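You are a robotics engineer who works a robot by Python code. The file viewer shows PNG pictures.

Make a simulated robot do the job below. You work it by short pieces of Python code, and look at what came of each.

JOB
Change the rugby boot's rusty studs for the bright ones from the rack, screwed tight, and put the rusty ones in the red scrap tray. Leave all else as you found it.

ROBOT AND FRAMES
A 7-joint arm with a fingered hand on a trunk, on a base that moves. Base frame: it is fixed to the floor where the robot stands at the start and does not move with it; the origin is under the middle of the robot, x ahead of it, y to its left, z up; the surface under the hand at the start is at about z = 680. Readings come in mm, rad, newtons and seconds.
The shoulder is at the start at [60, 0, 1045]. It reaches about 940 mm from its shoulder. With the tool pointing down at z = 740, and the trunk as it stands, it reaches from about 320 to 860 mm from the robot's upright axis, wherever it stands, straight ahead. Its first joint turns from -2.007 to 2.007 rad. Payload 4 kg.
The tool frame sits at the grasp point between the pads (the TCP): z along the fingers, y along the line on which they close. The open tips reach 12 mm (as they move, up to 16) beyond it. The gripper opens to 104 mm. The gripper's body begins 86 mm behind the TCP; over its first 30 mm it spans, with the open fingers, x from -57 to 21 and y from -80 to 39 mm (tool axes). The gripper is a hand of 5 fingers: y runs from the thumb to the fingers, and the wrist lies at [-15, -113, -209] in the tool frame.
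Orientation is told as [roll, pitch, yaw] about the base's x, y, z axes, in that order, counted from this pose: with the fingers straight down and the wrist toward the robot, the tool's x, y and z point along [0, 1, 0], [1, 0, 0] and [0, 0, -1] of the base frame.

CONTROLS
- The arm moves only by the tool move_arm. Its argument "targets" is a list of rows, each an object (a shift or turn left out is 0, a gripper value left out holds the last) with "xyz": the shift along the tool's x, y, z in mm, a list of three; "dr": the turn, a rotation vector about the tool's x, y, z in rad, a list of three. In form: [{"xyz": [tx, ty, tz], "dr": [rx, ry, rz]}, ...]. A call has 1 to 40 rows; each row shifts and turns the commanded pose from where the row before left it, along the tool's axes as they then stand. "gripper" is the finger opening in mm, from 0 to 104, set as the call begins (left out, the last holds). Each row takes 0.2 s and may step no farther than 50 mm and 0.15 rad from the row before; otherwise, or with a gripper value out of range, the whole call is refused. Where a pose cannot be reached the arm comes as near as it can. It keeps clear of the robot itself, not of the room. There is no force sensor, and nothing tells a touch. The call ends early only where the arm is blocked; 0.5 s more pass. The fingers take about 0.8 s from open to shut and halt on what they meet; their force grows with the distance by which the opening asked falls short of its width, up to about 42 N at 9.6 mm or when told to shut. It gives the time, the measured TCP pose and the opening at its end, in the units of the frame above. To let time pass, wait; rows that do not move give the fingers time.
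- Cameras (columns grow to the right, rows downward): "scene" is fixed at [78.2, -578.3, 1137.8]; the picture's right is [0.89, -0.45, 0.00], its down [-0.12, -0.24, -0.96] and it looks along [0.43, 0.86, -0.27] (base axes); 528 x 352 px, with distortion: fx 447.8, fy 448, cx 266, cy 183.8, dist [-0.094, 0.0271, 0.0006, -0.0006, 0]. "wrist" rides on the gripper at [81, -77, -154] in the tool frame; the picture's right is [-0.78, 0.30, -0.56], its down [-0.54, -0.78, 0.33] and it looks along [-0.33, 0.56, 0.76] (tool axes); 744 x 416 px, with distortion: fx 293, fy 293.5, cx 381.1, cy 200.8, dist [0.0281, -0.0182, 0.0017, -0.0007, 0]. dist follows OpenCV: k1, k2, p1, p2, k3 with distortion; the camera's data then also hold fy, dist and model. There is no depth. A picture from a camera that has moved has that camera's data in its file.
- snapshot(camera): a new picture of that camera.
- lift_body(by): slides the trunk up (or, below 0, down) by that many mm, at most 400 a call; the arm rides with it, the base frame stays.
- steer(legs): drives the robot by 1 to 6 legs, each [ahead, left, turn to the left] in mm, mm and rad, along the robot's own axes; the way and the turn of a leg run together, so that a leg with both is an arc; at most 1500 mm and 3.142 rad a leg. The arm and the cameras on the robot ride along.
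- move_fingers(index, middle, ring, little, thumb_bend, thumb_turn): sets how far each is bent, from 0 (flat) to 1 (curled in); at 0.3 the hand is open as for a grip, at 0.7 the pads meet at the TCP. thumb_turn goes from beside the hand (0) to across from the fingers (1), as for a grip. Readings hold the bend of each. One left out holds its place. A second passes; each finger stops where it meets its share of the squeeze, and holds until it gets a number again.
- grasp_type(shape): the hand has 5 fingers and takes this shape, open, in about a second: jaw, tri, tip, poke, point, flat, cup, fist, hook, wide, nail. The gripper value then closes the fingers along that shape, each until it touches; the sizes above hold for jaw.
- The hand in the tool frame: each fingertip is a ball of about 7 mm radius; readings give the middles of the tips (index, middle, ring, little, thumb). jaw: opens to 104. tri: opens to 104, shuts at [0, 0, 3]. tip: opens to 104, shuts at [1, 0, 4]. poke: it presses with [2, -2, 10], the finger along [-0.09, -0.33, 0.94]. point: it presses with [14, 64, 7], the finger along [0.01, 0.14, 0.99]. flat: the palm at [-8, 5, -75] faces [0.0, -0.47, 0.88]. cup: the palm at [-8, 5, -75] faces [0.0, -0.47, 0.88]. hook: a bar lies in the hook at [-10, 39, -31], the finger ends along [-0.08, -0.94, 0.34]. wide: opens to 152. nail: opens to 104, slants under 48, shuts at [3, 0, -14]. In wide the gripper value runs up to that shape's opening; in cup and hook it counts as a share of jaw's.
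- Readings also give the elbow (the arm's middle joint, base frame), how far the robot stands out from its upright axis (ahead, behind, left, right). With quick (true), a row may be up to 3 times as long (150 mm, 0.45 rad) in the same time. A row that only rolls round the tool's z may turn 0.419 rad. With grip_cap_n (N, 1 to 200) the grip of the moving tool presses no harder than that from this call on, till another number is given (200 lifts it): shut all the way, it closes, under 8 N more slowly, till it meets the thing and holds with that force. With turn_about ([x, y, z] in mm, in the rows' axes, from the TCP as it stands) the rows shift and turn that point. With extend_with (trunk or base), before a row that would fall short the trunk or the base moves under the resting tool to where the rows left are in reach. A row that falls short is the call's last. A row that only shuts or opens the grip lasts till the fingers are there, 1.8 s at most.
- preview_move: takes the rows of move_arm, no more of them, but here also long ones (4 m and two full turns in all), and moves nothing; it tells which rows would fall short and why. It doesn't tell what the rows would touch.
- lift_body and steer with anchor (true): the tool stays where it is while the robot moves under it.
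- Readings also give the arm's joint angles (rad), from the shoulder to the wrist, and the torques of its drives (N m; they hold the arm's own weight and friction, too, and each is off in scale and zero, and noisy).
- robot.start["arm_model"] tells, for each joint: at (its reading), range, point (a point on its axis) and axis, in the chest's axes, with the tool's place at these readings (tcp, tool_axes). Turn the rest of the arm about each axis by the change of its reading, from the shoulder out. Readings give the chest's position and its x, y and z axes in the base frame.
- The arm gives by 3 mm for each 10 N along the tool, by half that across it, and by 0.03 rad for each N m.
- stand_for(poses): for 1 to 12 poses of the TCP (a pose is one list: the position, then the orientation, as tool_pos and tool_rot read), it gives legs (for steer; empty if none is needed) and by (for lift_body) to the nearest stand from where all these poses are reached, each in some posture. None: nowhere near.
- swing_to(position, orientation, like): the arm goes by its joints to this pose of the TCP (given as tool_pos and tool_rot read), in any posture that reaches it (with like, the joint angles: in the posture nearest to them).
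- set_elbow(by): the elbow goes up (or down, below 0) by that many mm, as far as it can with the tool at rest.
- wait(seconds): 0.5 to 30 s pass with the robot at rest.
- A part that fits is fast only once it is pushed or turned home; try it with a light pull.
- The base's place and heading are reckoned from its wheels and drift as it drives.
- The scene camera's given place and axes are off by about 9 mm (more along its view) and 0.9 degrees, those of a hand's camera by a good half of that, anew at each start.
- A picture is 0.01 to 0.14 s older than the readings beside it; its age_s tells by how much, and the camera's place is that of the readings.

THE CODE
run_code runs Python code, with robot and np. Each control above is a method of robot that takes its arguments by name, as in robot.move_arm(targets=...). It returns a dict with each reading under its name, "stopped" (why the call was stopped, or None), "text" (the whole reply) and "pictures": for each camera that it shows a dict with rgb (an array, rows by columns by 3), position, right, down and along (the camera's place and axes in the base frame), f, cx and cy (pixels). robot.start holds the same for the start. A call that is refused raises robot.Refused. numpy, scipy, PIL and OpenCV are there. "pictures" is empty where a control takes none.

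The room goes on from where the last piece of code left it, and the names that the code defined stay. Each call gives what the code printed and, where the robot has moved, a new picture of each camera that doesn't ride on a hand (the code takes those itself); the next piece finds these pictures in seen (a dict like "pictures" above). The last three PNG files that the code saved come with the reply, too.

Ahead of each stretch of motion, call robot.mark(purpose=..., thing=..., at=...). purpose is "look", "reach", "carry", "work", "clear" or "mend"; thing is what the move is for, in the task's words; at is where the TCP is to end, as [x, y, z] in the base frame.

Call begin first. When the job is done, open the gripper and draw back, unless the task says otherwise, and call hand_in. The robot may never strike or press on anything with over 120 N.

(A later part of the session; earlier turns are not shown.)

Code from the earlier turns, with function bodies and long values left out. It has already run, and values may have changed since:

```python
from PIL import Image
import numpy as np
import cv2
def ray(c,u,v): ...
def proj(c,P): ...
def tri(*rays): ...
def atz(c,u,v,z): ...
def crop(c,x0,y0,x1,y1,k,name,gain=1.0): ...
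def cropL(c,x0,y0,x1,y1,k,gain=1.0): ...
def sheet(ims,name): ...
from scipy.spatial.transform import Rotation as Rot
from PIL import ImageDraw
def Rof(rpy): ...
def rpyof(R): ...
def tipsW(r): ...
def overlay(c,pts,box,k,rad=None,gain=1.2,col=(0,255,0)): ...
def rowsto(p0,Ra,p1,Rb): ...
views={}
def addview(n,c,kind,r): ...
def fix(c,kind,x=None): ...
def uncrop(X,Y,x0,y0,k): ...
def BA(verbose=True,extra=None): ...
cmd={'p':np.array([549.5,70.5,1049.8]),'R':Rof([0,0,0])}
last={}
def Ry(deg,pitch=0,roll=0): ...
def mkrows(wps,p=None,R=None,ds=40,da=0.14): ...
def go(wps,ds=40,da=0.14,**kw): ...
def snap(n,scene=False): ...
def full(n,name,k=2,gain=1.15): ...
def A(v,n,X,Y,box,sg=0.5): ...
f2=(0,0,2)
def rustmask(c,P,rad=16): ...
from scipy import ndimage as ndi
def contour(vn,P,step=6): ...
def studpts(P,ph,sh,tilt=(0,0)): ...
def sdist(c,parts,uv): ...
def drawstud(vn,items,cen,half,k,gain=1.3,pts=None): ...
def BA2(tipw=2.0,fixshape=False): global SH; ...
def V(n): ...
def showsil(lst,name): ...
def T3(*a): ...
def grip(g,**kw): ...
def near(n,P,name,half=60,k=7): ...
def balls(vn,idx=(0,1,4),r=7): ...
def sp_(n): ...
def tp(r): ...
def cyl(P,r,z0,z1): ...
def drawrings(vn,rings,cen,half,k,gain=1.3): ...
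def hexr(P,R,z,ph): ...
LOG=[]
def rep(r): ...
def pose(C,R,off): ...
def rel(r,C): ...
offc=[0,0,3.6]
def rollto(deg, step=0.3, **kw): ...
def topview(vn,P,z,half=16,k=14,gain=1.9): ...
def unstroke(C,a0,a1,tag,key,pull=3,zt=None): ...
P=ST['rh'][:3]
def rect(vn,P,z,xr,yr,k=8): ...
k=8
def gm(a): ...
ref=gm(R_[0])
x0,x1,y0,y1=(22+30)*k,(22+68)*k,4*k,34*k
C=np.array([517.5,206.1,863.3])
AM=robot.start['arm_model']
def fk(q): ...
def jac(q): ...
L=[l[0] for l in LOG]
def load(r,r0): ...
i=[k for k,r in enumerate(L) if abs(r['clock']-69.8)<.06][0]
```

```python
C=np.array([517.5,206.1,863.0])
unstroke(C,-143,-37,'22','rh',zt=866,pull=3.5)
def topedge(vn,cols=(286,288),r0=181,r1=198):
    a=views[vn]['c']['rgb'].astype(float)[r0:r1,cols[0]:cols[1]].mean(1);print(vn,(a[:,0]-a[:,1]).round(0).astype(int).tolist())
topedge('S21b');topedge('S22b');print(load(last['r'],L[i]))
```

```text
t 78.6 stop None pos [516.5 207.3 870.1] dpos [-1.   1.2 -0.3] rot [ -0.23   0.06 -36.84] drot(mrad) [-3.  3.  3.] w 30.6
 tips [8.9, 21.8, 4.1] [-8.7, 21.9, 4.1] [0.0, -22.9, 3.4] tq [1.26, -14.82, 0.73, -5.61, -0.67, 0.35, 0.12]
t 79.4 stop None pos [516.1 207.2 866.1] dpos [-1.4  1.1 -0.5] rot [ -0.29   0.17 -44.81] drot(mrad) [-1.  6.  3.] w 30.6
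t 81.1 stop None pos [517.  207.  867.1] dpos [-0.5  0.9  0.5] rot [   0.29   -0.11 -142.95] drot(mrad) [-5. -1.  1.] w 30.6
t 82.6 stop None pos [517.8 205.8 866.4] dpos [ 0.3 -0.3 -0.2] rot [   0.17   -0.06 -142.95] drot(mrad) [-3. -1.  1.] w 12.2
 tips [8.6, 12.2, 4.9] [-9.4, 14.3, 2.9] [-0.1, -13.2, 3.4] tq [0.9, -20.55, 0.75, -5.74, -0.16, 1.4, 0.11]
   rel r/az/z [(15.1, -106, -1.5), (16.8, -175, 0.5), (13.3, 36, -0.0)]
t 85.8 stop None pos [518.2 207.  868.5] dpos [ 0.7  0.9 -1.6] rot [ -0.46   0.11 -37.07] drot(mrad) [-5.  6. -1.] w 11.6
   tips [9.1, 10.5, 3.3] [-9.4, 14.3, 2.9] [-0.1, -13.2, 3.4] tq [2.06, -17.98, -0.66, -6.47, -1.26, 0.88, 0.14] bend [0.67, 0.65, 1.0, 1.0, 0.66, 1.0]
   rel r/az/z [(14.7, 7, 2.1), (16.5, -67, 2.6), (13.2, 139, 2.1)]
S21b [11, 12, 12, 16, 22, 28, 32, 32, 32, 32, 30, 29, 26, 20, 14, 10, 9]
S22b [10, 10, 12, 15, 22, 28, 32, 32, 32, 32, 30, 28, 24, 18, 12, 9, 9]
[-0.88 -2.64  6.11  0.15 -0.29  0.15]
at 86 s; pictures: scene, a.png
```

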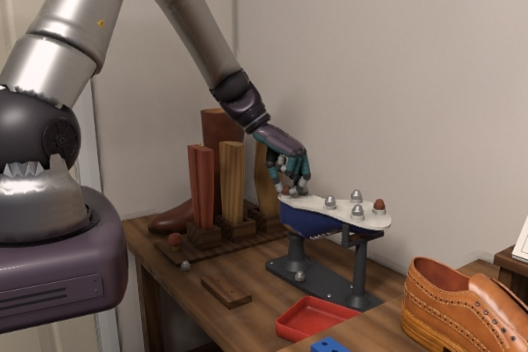

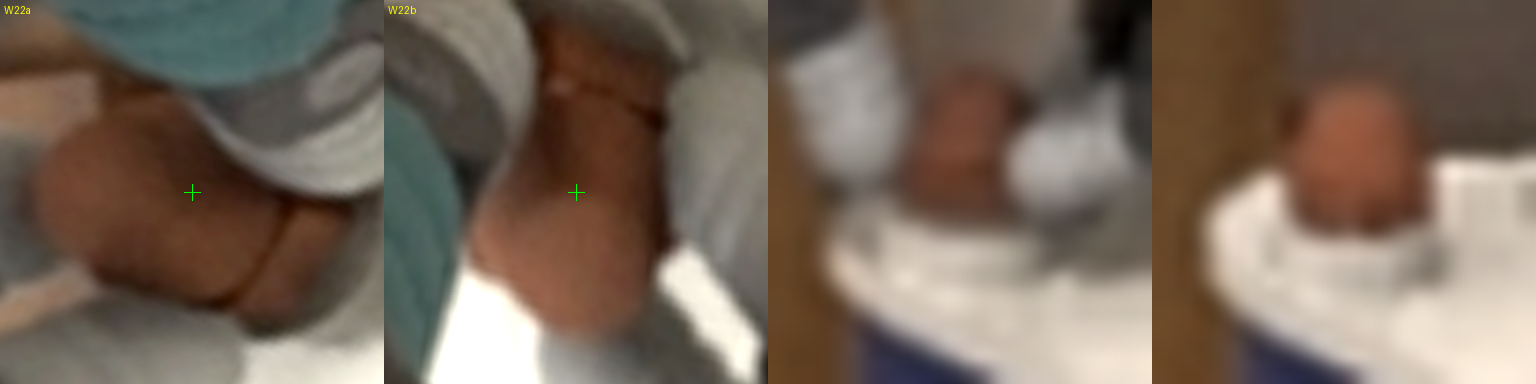

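```python
REF_H=L[i]
C=np.array([517.5,206.1,863.2])
for n in (23,24,25):
    unstroke(C,-143,-37,str(n),'rh',zt=866.3,pull=3.5)
    F=load(last['r'],REF_H);print('LOAD',F);topedge('S%db'%n)
    if F[2]<3:break
```

```text
t 87.0 stop None pos [518.2 206.5 869.8] dpos [ 0.7  0.4 -0.3] rot [ -0.46   0.11 -37.18] drot(mrad) [-5.  6. -3.] w 30.3
 tips [9.2, 21.7, 4.1] [-9.0, 20.3, 3.5] [0.2, -22.8, 3.5] tq [1.04, -14.61, 0.72, -5.72, -0.61, 0.33, 0.13]
t 87.8 stop None pos [516.9 206.6 867.7] dpos [-0.6  0.5  0.9] rot [ -0.29   0.23 -44.92] drot(mrad) [-1.  6.  1.] w 30.6
t 89.6 stop None pos [516.9 206.8 867.5] dpos [-0.6  0.7  0.7] rot [   0.23   -0.11 -143.01] drot(mrad) [-4. -1. -0.] w 30.6
t 91.3 stop None pos [516.9 207.4 868.3] dpos [-0.6  1.3  1.5] rot [   0.11   -0.06 -143.12] drot(mrad) [-2. -0. -2.] w 12.7
 tips [9.4, 11.3, 3.8] [-9.1, 11.6, 2.9] [0.6, -15.6, 1.4] tq [1.84, -19.72, -0.09, -5.49, -0.5, 0.89, 0.19]
   rel r/az/z [(13.6, -107, 1.3), (15.4, 174, 2.2), (15.9, 40, 3.7)]
t 94.5 stop None pos [516.4 205.5 867.6] dpos [-1.1 -0.6 -2.7] rot [ -0.34   0.23 -37.07] drot(mrad) [-2.  7. -1.] w 13.7
   tips [10.0, 12.9, 4.1] [-7.5, 11.2, 2.8] [-0.6, -12.7, 2.0] tq [-0.23, -18.36, 2.34, -7.82, -0.89, -0.35, 0.18] bend [0.66, 0.68, 1.0, 1.0, 0.64, 1.0]
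   rel r/az/z [(15.2, -2, 0.2), (13.7, -76, 1.6), (13.3, 150, 2.5)]
LOAD [-1.35  3.05  6.01  0.14 -0.18  0.18]
S23b [12, 12, 13, 16, 21, 26, 30, 29, 28, 27, 24, 24, 20, 16, 12, 8, 8]
t 96.0 stop None pos [516.  208.6 869.7] dpos [-1.5  2.5 -0.6] rot [ -0.11   0.23 -37.01] drot(mrad) [ 1.  4. -0.] w 29.4
 tips [9.1, 22.2, 3.9] [-8.1, 22.9, 2.7] [0.1, -22.8, 2.8] tq [1.21, -14.82, 0.63, -5.61, -0.64, 0.35, 0.13]
t 96.8 stop None pos [517.  207.1 866.9] dpos [-0.5  1.   0.1] rot [ -0.11   0.17 -44.92] drot(mrad) [1. 4. 1.] w 29.4
t 98.5 stop None pos [517.3 207.6 867.2] dpos [-0.2  1.5  0.4] rot [   0.11   -0.06 -143.12] drot(mrad) [-2. -0. -2.] w 29.4
t 100.0 stop None pos [516.9 206.6 866.1] dpos [-0.6  0.5 -0.7] rot [   0.     -0.11 -143.12] drot(mrad) [-1.  2. -2.] w 11.8
 tips [8.7, 13.3, 3.6] [-7.8, 12.9, 4.0] [-0.5, -13.6, 2.2] tq [1.33, -20.12, 0.7, -7.18, -0.21, 0.56, 0.09]
   rel r/az/z [(15.7, -113, -0.7), (15.6, -176, -1.1), (13.5, 42, 0.7)]
t 103.4 stop None pos [518.  206.  867.5] dpos [ 0.5 -0.1 -2.8] rot [ -0.29   0.   -37.07] drot(mrad) [-4.  3. -1.] w 10.4
   tips [9.1, 12.9, 4.7] [-9.5, 11.4, 4.2] [-0.8, -14.1, 3.4] tq [-0.46, -17.38, 2.85, -8.11, -0.55, -0.33, 0.18] bend [0.64, 0.67, 1.0, 1.0, 0.65, 1.0]
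   rel r/az/z [(16.3, -2, -0.4), (15.1, -75, 0.1), (13.7, 145, 0.9)]
LOAD [-0.88  4.53  5.17 -0.06  0.19 -0.07]
S24b [10, 12, 12, 16, 22, 28, 33, 33, 32, 32, 31, 30, 26, 19, 14, 10, 9]
t 104.8 stop None pos [517.6 207.2 871.1] dpos [0.1 1.1 0.8] rot [ -0.23   0.11 -37.13] drot(mrad) [-2.  4. -2.] w 31.4
 tips [8.5, 22.2, 3.8] [-9.0, 21.7, 3.7] [-0.5, -23.1, 3.3] tq [1.2, -14.8, 0.55, -5.62, -0.6, 0.37, 0.13]
t 105.6 stop None pos [517.  206.3 866.7] dpos [-0.5  0.2 -0.1] rot [ -0.29   0.11 -44.92] drot(mrad) [-2.  5.  1.] w 31.2
t 107.3 stop None pos [517.3 206.6 866.4] dpos [-0.2  0.5 -0.4] rot [  -0.06   -0.29 -142.95] drot(mrad) [-2.  5.  1.] w 31.2
t 109.0 stop None pos [517.4 206.8 866.3] dpos [-0.1  0.7 -0.5] rot [  -0.17   -0.17 -142.84] drot(mrad) [1. 4. 3.] w 12.6
 tips [9.3, 13.9, 3.5] [-9.1, 9.2, 3.5] [-0.2, -13.8, 2.5] tq [1.58, -20.29, 0.04, -5.98, -0.47, 0.93, 0.13]
   rel r/az/z [(16.1, -110, -0.4), (13.2, 170, -0.3), (14.2, 41, 0.6)]
t 112.2 stop None pos [515.6 204.4 867.5] dpos [-1.9 -1.7 -2.8] rot [ -0.46   0.11 -37.07] drot(mrad) [-5.  6. -1.] w 11.8
   tips [7.6, 15.2, 3.7] [-7.8, 10.3, 4.0] [0.6, -13.0, 1.8] tq [-0.54, -17.74, 2.3, -7.64, -0.79, -0.52, 0.16] bend [0.64, 0.67, 1.0, 1.0, 0.65, 1.0]
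   rel r/az/z [(15.6, -18, 0.5), (14.2, -84, 0.3), (13.6, 151, 2.5)]
LOAD [-0.94  3.36  4.57  0.16 -0.13  0.2 ]
S25b [13, 12, 14, 17, 22, 26, 30, 30, 28, 28, 26, 24, 20, 15, 10, 8, 8]
at 112 s; pictures: scene, a.png
```

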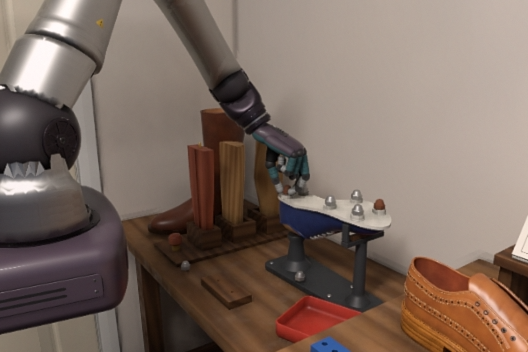

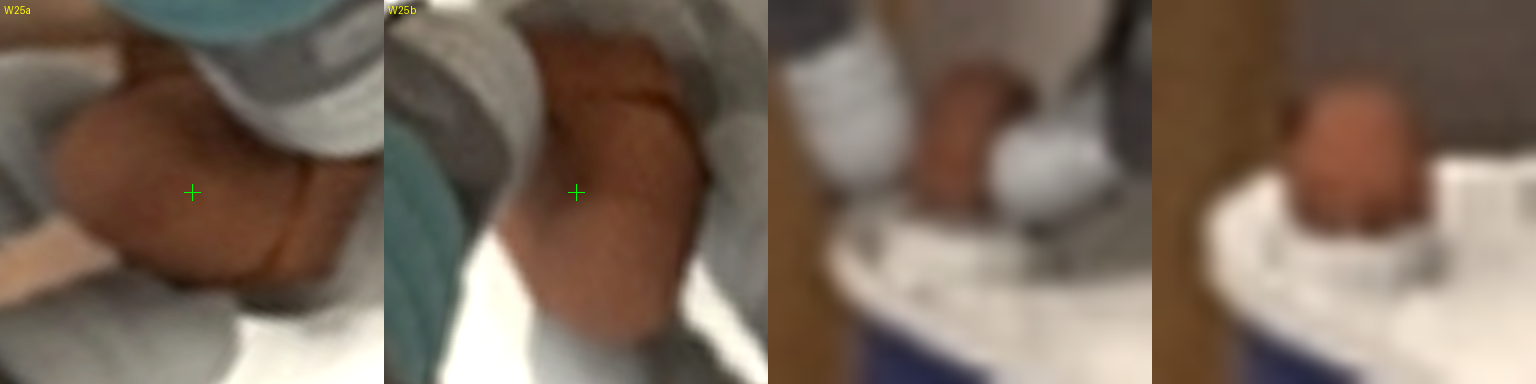

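```python
crop(views['W25b']['c'],290,160,450,310,7,'a.png',1.7)
crop(views['S25b']['c'],265,165,325,210,18,'b.png',1.5)
```

```text
at 112 s; pictures: a.png, b.png
```

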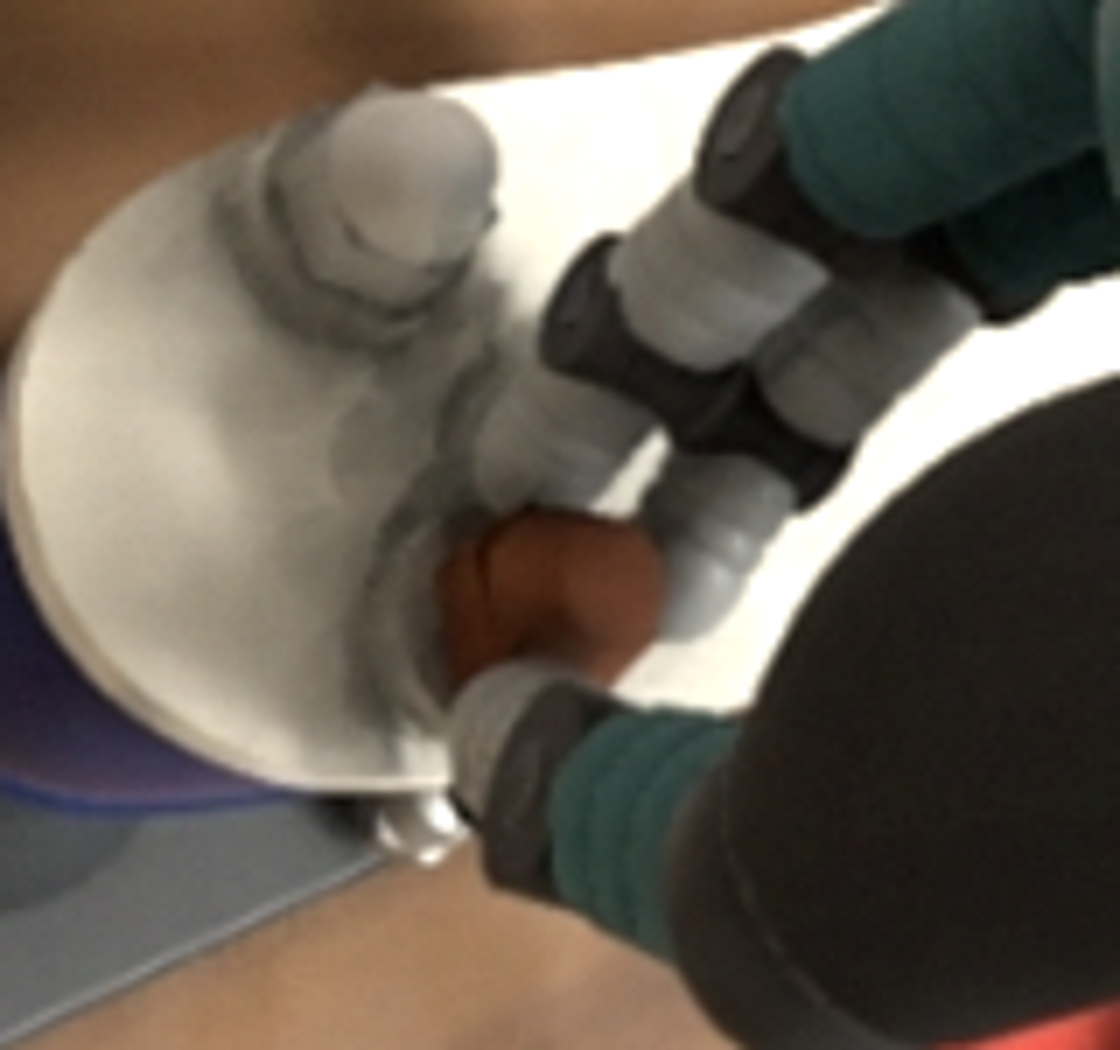

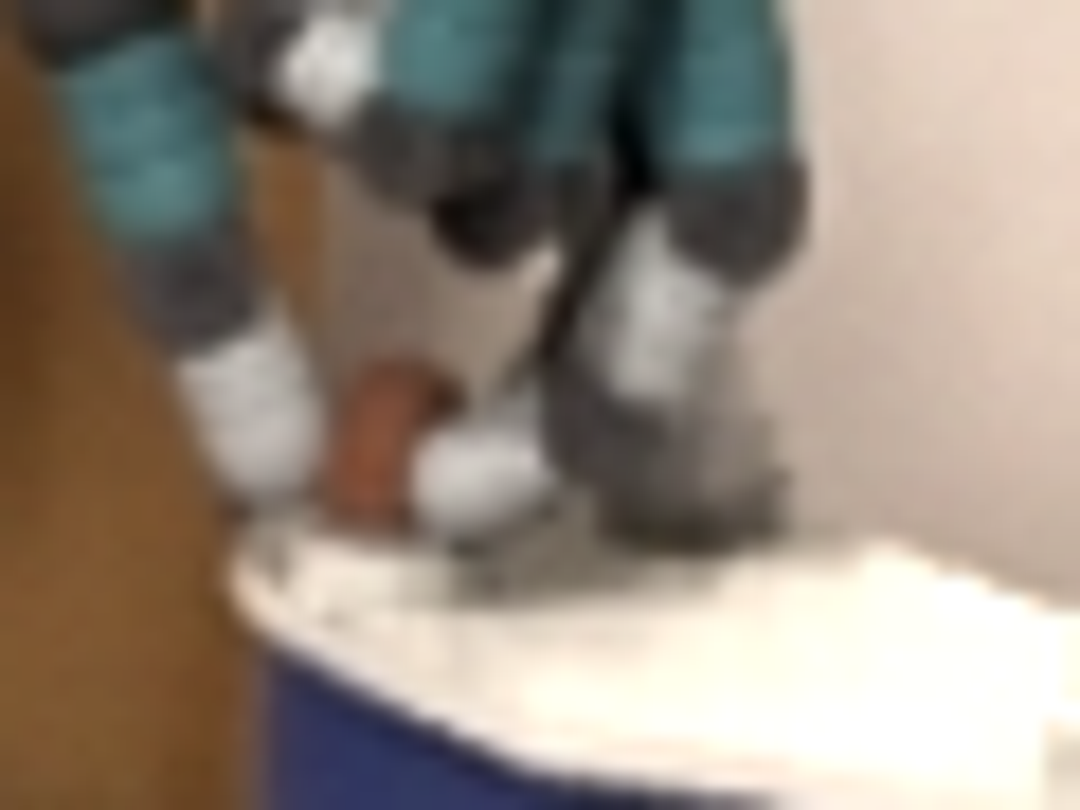

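```python
C=np.array([517.3,206.0,861.8])
grip(28)
go([pose(C,Ry(-45),offc)])
r=grip(3,grip_cap_n=30);rel(r,C);print(load(r,REF_H));snap('26a',True);topedge('S26a')
r=go([pose(C+[0,0,9],Ry(-27),offc)],ds=2.3);tp(r);rel(r,C);print(load(r,REF_H));snap('26b',True);topedge('S26b')
sheet([drawstud('W26a',[],P,30,7,1.7),drawstud('W26b',[],P,30,7,1.7),drawstud('S26b',[],P+[0,0,6],14,15,1.4)],'a.png')
```

```text
t 113.6 stop None pos [516.4 208.  870.3] dpos [-1.1  1.9 -0. ] rot [ -0.23   0.11 -37.36] drot(mrad) [-2.  4. -6.] w 29.8
 tips [8.0, 21.5, 4.1] [-9.2, 20.8, 4.1] [-0.7, -22.0, 3.0] tq [1.18, -14.78, 0.58, -5.6, -0.63, 0.42, 0.12]
t 114.4 stop None pos [516.9 206.7 865.4] dpos [-0.4  0.7  0. ] rot [ -0.34   0.11 -45.09] drot(mrad) [-3.  6. -2.] w 29.8
t 116.0 stop None pos [516.6 207.  864.6] dpos [-0.7  1.  -0.8] rot [ -0.23  -0.23 -44.81] drot(mrad) [-6. -0.  3.] w 10.4
 tips [3.2, 13.3, 4.8] [-12.7, 12.3, 4.0] [-3.1, -13.4, 1.7] tq [0.86, -15.81, 0.38, -3.96, -0.17, 1.1, 0.09]
   rel r/az/z [(12.6, -29, -2.0), (16.7, -93, -1.1), (14.9, 146, 1.1)]
[-5.47 -2.35  2.92  0.27 -0.16  0.02]
S26a [10, 11, 12, 13, 17, 21, 24, 26, 26, 25, 22, 18, 14, 11, 8, 7, 7]
t 117.6 stop None pos [519.  200.2 870.5] dpos [ 1.7 -5.8 -3.9] rot [ -0.74  -0.46 -27.44] drot(mrad) [-15.  -1.  -8.] w 2.2
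   tips [9.5, 10.5, 5.0] [-9.7, 6.8, 4.0] [-5.7, -1.9, -0.2] tq [-3.86, -16.88, 6.41, -7.82, -0.01, -1.87, 0.34] bend [0.66, 0.7, 1.0, 1.0, 0.7, 1.0]
   rel r/az/z [(15.6, -8, 3.7), (17.9, -79, 4.9), (10.3, -105, 9.0)]
[-4.04 10.18  2.65  0.07 -0.12  0.03]
S26b [4, 4, 4, 4, 3, 3, 4, 4, 5, 6, 8, 11, 13, 12, 10, 9, 8]
at 118 s; pictures: scene, a.png
```

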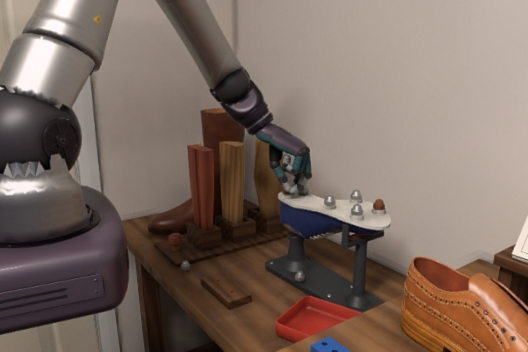

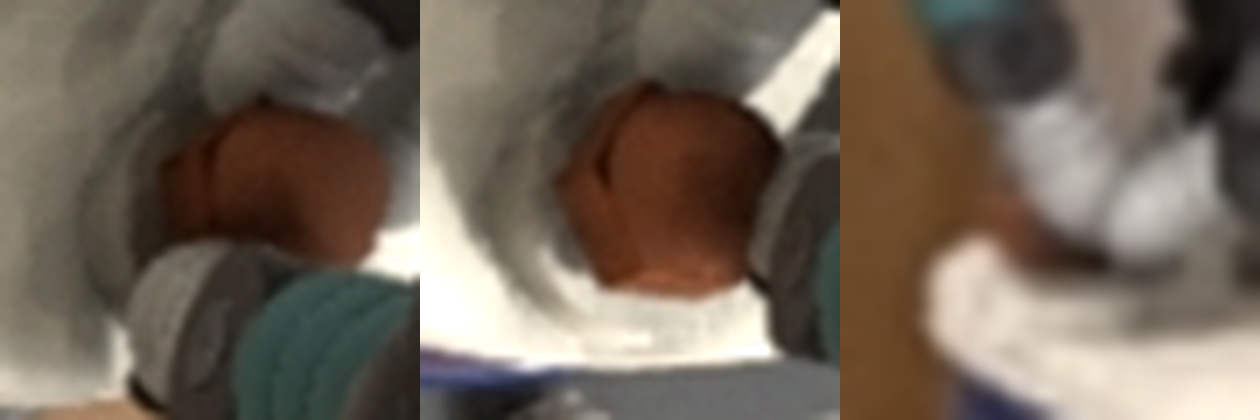

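```python
r=grip(30)
C=np.array([517.3,206.0,863.5])
go([pose(C,Ry(-35),offc)]);r=rollto(-143);snap('27',True)
def risepanel(names,fn):
    rows=[]
    for v in names:
        a=rect(v,P,862,(-22,75),(-22,22))
        m=cv2.matchTemplate(gm(a),ref[y0:y1,x0:x1],cv2.TM_CCOEFF_NORMED);_,mx,_,(px,py)=cv2.minMaxLoc(m)
        dx,dy=(px-x0)/k,-(py-y0)/k
        b=rect(v,P+[dx,dy,0],862,(-20,22),(-14,14),12)
        pr=b[14*12-12:14*12+12].mean(0);rg=pr[:,0]-pr[:,1]
        g=np.gradient(ndi.gaussian_filter1d(rg,3))[:14*12]
        print(v,round(mx,2),dx,dy,'dome edge',round(np.argmax(g)/12-20,2),'foot',round(np.argmin(ndi.gaussian_filter1d(pr[:,0],2)[24*12:int(29.5*12)])/12+4,2))
        im=Image.fromarray(np.clip(b*1.8,0,255).astype(np.uint8));d=ImageDraw.Draw(im);d.text((3,3),v,fill=(255,255,0))
        for X in(-12,8,14):d.line([(20+X)*12,0,(20+X)*12,28*12],fill=(0,255,0))
        rows.append(np.array(im))
    while len(rows)%3:rows.append(rows[0]*0)
    Image.fromarray(np.vstack([np.hstack(rows[i:i+3]) for i in range(0,len(rows),3)])).save(fn)
risepanel(['W3','W13','W17a','W18a','W19a','W21a','W22a','W23a','W24a','W25a','W27'],'a.png')
```

```text
t 118.7 stop None pos [517.4 207.3 873.9] dpos [ 0.1  1.3 -0.5] rot [ -0.29  -0.17 -26.99] drot(mrad) [-6. -0.  0.] w 29.8
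 tips [8.8, 22.5, 3.9] [-8.6, 22.5, 4.2] [0.3, -22.9, 2.8] tq [1.25, -14.74, 0.69, -5.62, -0.56, 0.3, 0.1]
t 119.5 stop None pos [517.1 205.6 866.1] dpos [-0.2 -0.4 -1. ] rot [ -0.34  -0.23 -35.07] drot(mrad) [-7.  0. -1.] w 30.2
t 121.5 stop None pos [517.3 205.4 867.2] dpos [ 0.  -0.6  0.1] rot [  -0.11   -0.23 -143.18] drot(mrad) [-1.  4. -3.] w 30.2
W3 1.0 0.0 0.0 dome edge -17.92 foot 8.33
W13 0.9 -1.0 0.125 dome edge -19.5 foot 8.17
W17a 0.96 -1.0 0.125 dome edge -13.33 foot 7.5
W18a 0.96 0.625 1.125 dome edge -12.83 foot 8.0
W19a 0.95 -0.375 0.625 dome edge -13.67 foot 7.17
W21a 0.94 -2.125 1.625 dome edge -14.33 foot 4.0
W22a 0.93 -2.0 0.0 dome edge -14.08 foot 6.92
W23a 0.92 -0.875 1.0 dome edge -14.08 foot 7.33
W24a 0.94 -0.875 0.5 dome edge -14.75 foot 6.42
W25a 0.95 -0.25 1.75 dome edge -14.83 foot 6.75
W27 0.78 -0.5 1.75 dome edge -19.5 foot 6.58
at 122 s; pictures: scene, a.png
```

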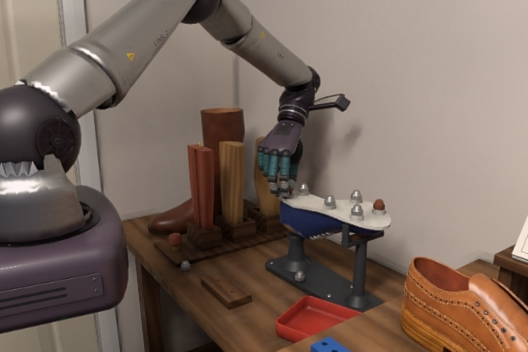

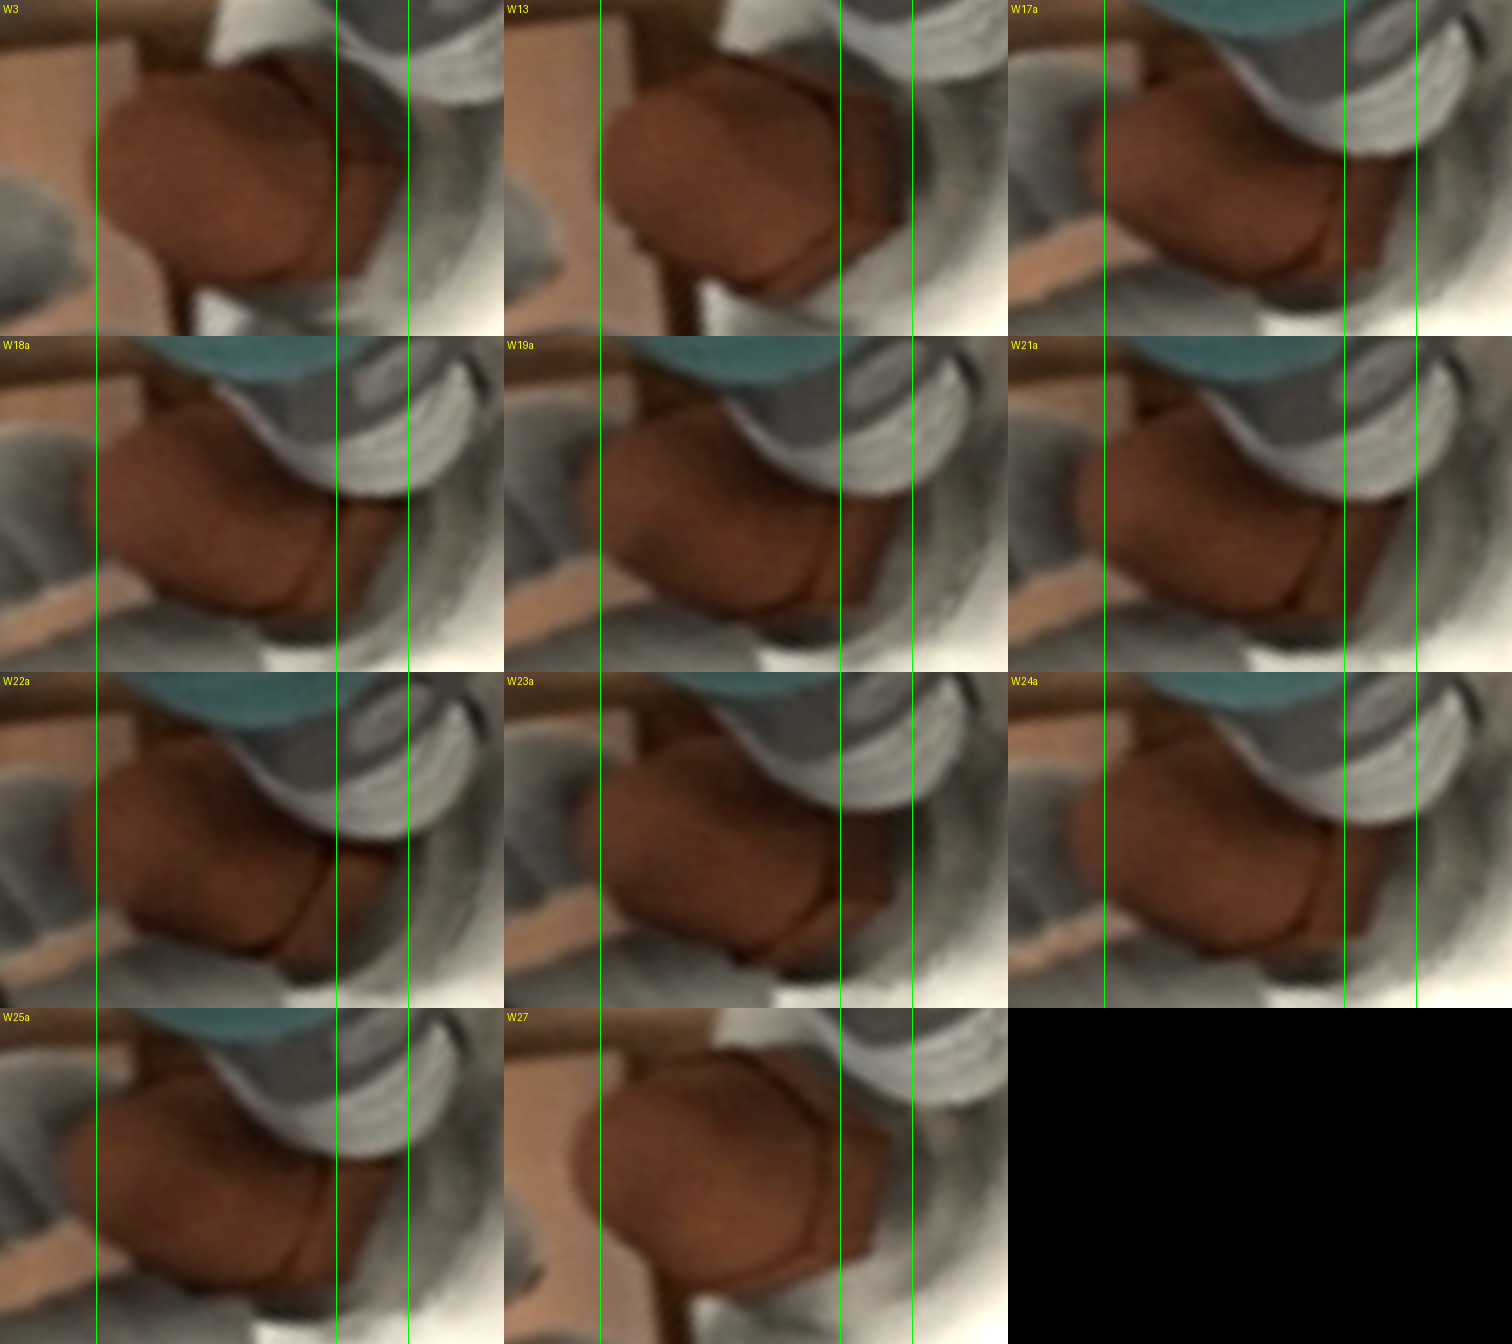

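```python
def yaw(): return np.degrees(rpyof(cmd['R'])[2])
def send(rows,quiet=False,**kw):
    r=robot.move_arm(targets=rows,**kw)
    for w_ in rows:
        cmd['p']=cmd['p']+cmd['R']@np.array(w_.get('xyz',[0,0,0]),float);cmd['R']=cmd['R']@Rot.from_rotvec(w_.get('dr',[0,0,0])).as_matrix()
    if quiet:
        last['r']=r;LOG.append((dict((k_,v) for k_,v in r.items() if k_ not in('pictures','text')),cmd['p'].copy(),cmd['R'].copy()))
        if r['stopped']:print(r['text'])
    else: rep(r)
    return r
def turnrows(ddeg,up0=0,up1=0,step=0.27):
    # turn about the upright tool by ddeg (anticlockwise +), rising up0 in the first row and up1 in the last
    d=np.radians(ddeg);s_=np.sign(d);rows=[];e=0.145
    n0=1 if up0 else 0;n1=1 if up1 else 0
    mid=abs(d)-e*(n0+n1);n=int(np.ceil(mid/step))
    if n0:rows.append({'xyz':[0,0,-float(up0)],'dr':[0,0,float(-s_*e)]})
    rows+=[{'dr':[0,0,float(-s_*mid/n)]}]*n
    if n1:rows.append({'xyz':[0,0,-float(up1)],'dr':[0,0,float(-s_*e)]})
    return rows
Z=[{'xyz':[0,0,0]}]
def work(ddeg,up1,g=9,cap=18): return send(Z+turnrows(ddeg,0,up1),quiet=True,gripper=g,grip_cap_n=cap)
def back(ddeg,up0,g=28): return send(Z+turnrows(ddeg,up0,0,0.37),quiet=True,gripper=g)
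def stat(r,C,ref_):
    T=tipsW(r)[[0,1,4]]-C
    print('t',r['clock'],'d',np.array(r['tool_pos'])-cmd['p'],'w',r['gripper_width'],'F',load(r,ref_)[:3].round(1),'x',[r['fingertips'][j][0] for j in(0,1,4)],'r',np.hypot(T[:,0],T[:,1]).round(1),'z',T[:,2].round(1))
REF_H=[l[0] for l in LOG if abs(l[0]['clock']-118.7)<.06][0]
for n in (28,29):
    if n>28: r=back(-120,-3.2);snap('%da'%n)
    r=work(120,3.5);stat(r,C,REF_H);snap('%db'%n,True);topedge('S%db'%n)
    if load(r,REF_H)[2]<2.5 or r['gripper_width']<7:break
sheet([drawstud('W%db'%n,[],P,35,7,1.7),drawstud('S%db'%n,[],P+[0,0,6],14,17,1.4)],'a.png')
```

```text
t 124.8 d [-0.8 -1.4 -2.1] w 13.2 F [0.5 3.2 2.8] x [8.5, -10.1, -0.5] r [14.5 15.3 13.6] z [2.5 2.9 2.8]
S28b [10, 10, 13, 16, 22, 27, 30, 31, 32, 34, 34, 32, 26, 18, 12, 9, 9]
t 130.9 d [-0.7 -0.7 -2.1] w 11.2 F [-1.5  3.7  2.9] x [8.4, -7.6, -0.1] r [15.  13.4 13.3] z [0.9 2.1 3.1]
S29b [12, 12, 13, 16, 21, 26, 30, 33, 34, 35, 36, 34, 29, 21, 13, 10, 10]
at 131 s; pictures: scene, a.png
```

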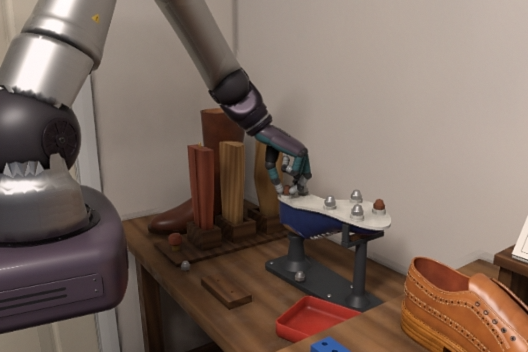

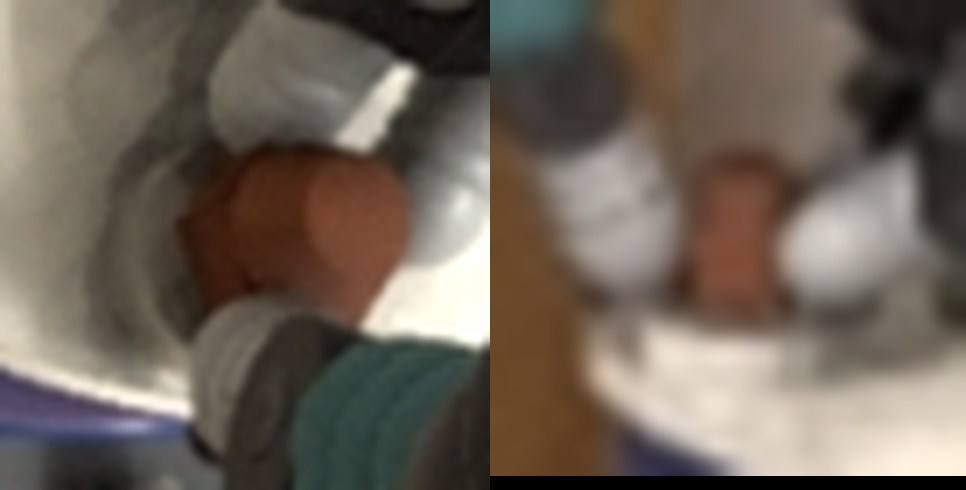

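```python
def Rt(deg,a=-3): return Ry(deg)@Rot.from_rotvec([np.radians(a),0,0]).as_matrix()
def helix(C0,C1,a0,a1,off,a=-3,da=8.4):
    n=int(np.ceil(abs(a1-a0)/da));return [pose(np.array(C0)+(np.array(C1)-np.array(C0))*(j+1)/n,Rt(a0+(a1-a0)*(j+1)/n,a),off) for j in range(n)]
C=np.array([517.3,206.0,862.3])
r=back(-112,-3.5)
r=go([pose(C,Rt(-142),offc)],da=0.149);snap('30o')
r=grip(9,grip_cap_n=20);stat(r,C,REF_H);snap('30a',True)
r=go(helix(C,C+[0,0,4],-142,-126,offc)+helix(C+[0,0,4],C+[0,0,7],-126,-70,offc),da=0.149);rel(r,C);snap('30b',True)
r=go(helix(C+[0,0,7],C+[0,0,9],-70,-26,offc),da=0.149);stat(r,C,REF_H);snap('30c',True);topedge('S30c')
sheet([drawstud('W30b',[],P,35,6,1.7),drawstud('W30c',[],P,35,6,1.7),drawstud('S30b',[],P+[0,0,6],14,15,1.4),drawstud('S30c',[],P+[0,0,6],14,15,1.4)],'a.png')
```

```text
t 134.4 stop None pos [516.5 206.7 866. ] dpos [-0.95  0.58  0.1 ] rot [   0.11   -3.27 -141.92] drot(mrad) [-4.  2.  1.] w 30.2
t 136.0 stop None pos [518.  205.8 865.1] dpos [ 0.55 -0.32 -0.8 ] rot [   0.     -3.27 -141.92] drot(mrad) [-3.  4.  1.] w 12.4
 tips [8.6, 12.5, 3.4] [-9.1, 10.8, 1.6] [0.1, -13.2, 2.2] tq [2.15, -20.58, -0.57, -5.61, -0.73, 1.28, 0.24]
t 136.0 d [ 0.55 -0.32 -0.8 ] w 12.4 F [-3.4 -3.3  8.5] x [8.6, -9.1, 0.1] r [15.3 13.5 13.5] z [ 0.1  1.8 -0.1]
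t 138.5 stop None pos [516.2 206.4 871. ] dpos [-1.04  0.22 -1.9 ] rot [ -0.34  -3.09 -69.96] drot(mrad) [-4.  5.  0.] w 10.1
   rel r/az/z [(15.8, -38, 4.3), (14.3, -115, 5.4), (13.3, 111, 4.6)]
t 140.3 stop None pos [515.7 207.2 873.6] dpos [-1.43  1.12 -1.3 ] rot [ -0.23  -3.04 -26.13] drot(mrad) [-4.  1. -2.] w 11.5
t 140.3 d [-1.43  1.12 -1.3 ] w 11.5 F [ 0.4 -0.8 -0.5] x [8.9, -9.0, -0.5] r [14.6 11.6 15.7] z [8.1 8.5 7.8]
S30c [20, 24, 27, 28, 29, 28, 27, 26, 25, 20, 15, 12, 10, 9, 9, 8, 8]
at 140 s; pictures: scene, a.png
```

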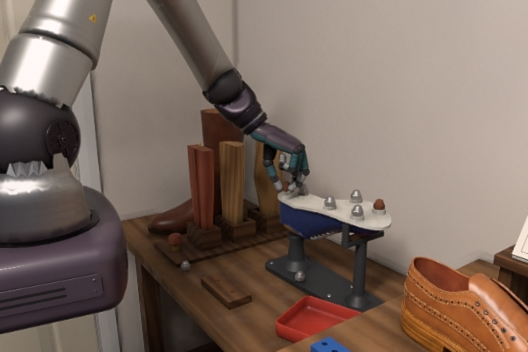

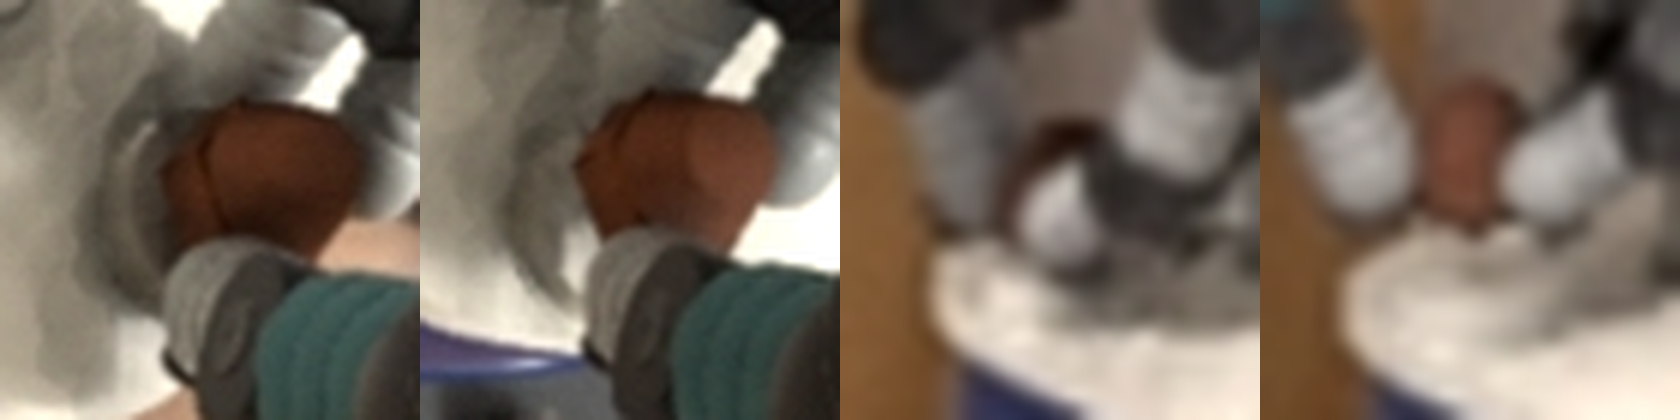

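```python
f3=(0,0,3)
print('tray near-left',T3(('S0',830,965,f3),('W1',763,660,f2),('W5',890,667,f2),('W2',762,368,f2)))
print('tray far-left',T3(('S0',925,888,f3),('W0',455,702,f2),('W1',668,580,f2)))
for n_,uv in {'c_far_right':(644/2,672/2),'edge':(649/2,820/2)}.items(): print(n_,atz(V('W0'),*uv,705))
print('bench corner wall',T3(('W0',787,447,f2),('W1',722,211,f2),('W5',874,164,f2)))
print('bench corner front',T3(('W1',1033,770,f2),('W2',966,261,f2)))
for uv in [(835/3,1055/3),(1438/3,778/3),(1200/3,890/3)]: print('bench edge',atz(V('S0'),*uv,850),atz(V('S0'),*uv,870))
print('table corner',T3(('W1',662,268,f2),('W2',280,74,f2),('W5',790,230,f2)))
crop(views['S30c']['c'],270,172,310,205,24,'a.png',1.3)
```

```text
tray near-left (array([387.61,  12.78, 704.4 ]), [2.2985333960615932, 1.7319589783880291, 1.007217279950543, 2.7181874197518874])
tray far-left (array([478.8 ,  60.58, 702.8 ]), [3.4404355496753034, 4.734002211985275, 1.9244060184077145])
c_far_right [538.36 -63.55 705.  ]
edge [ 447.05 -112.28  705.  ]
bench corner wall (array([759.47, -89.66, 771.61]), [0.16668693198842527, 0.7438630078642925, 0.6728359335280331])
bench corner front (array([ 190.36, -162.07,  772.54]), [0.8834208413083, 0.8834208413081823])
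bench edge [ 260.18 -231.9   850.  ] [ 247.33 -255.35  870.  ]
bench edge [ 615.2  -187.14  850.  ] [ 577.03 -213.77  870.  ]
bench edge [ 440.87 -209.13  850.  ] [ 415.13 -234.2   870.  ]
table corner (array([755.7 , -72.21, 675.6 ]), [1.3218699016795628, 1.3775206190403968, 1.6031753627302519])
at 140 s; pictures: a.png
```

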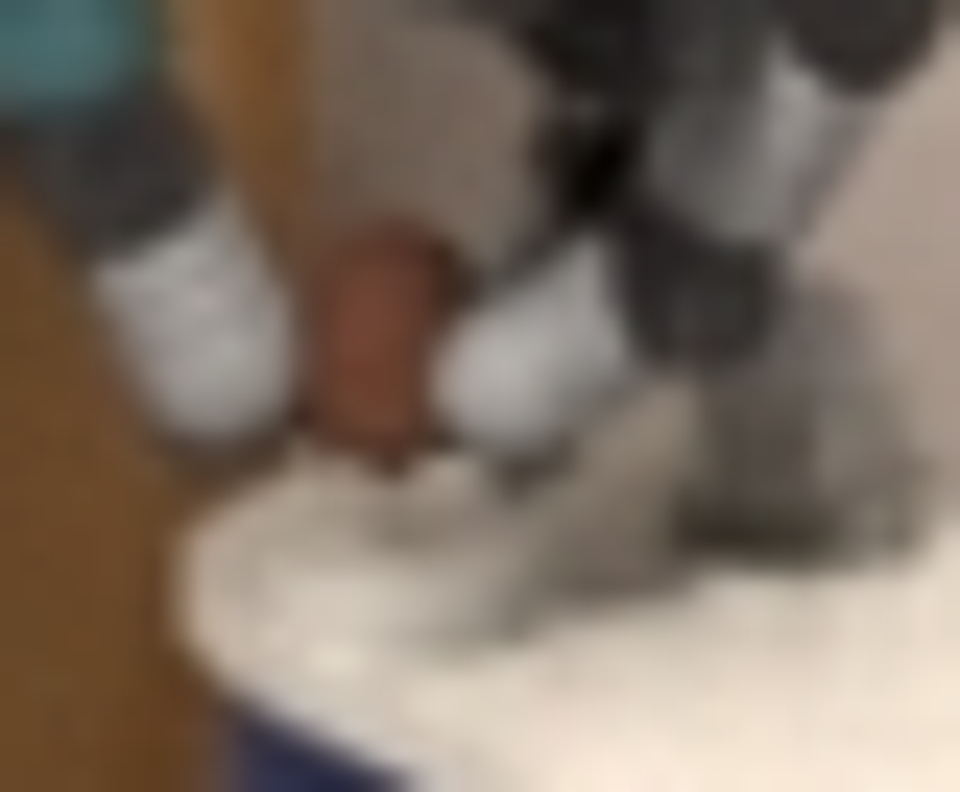

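```python
robot.mark(purpose='carry',thing='rusty stud to the red scrap tray',at=[442,-5,699])
r=go([([515,205,890],Rt(-25),12),([485,190,895],Rt(-22),25)]);tp(r);snap('31',True)
r=go([([440,120,880],Rt(-16)),([432,30,800],Rt(-10))]);tp(r);snap('32',True)
full('W31','a.png');full('W32','b.png')
sheet([drawstud('S31',[],np.array(views['S31']['p']),18,22,1.4),drawstud('S32',[],np.array(views['S32']['p']),18,22,1.4)],'c.png')
```

```text
t 141.8 stop None pos [483.8 189.1 895.2] dpos [-1.2 -0.9  0.2] rot [ -0.34  -2.92 -22.  ] drot(mrad) [-5.  4. -0.] w 11.2
   tips [8.9, 13.1, 3.9] [-7.6, 10.6, 3.8] [-0.5, -13.9, 2.8] tq [1.22, -12.91, 0.85, -5.4, -0.46, 0.36, 0.07] bend [0.65, 0.68, 1.0, 1.0, 0.65, 1.0]
t 143.8 stop None pos [430.9  29.5 801.8] dpos [-1.1 -0.5  1.8] rot [ -0.17  -2.86 -10.14] drot(mrad) [-3.  3. -3.] w 11.3
   tips [8.2, 13.1, 4.4] [-9.3, 9.4, 2.8] [-0.5, -13.9, 2.8] tq [1.65, -10.75, 1.89, -2.76, -0.21, 1.0, 0.17] bend [0.65, 0.68, 1.0, 1.0, 0.65, 1.0]
at 144 s; pictures: scene, a.png, b.png, c.png
```

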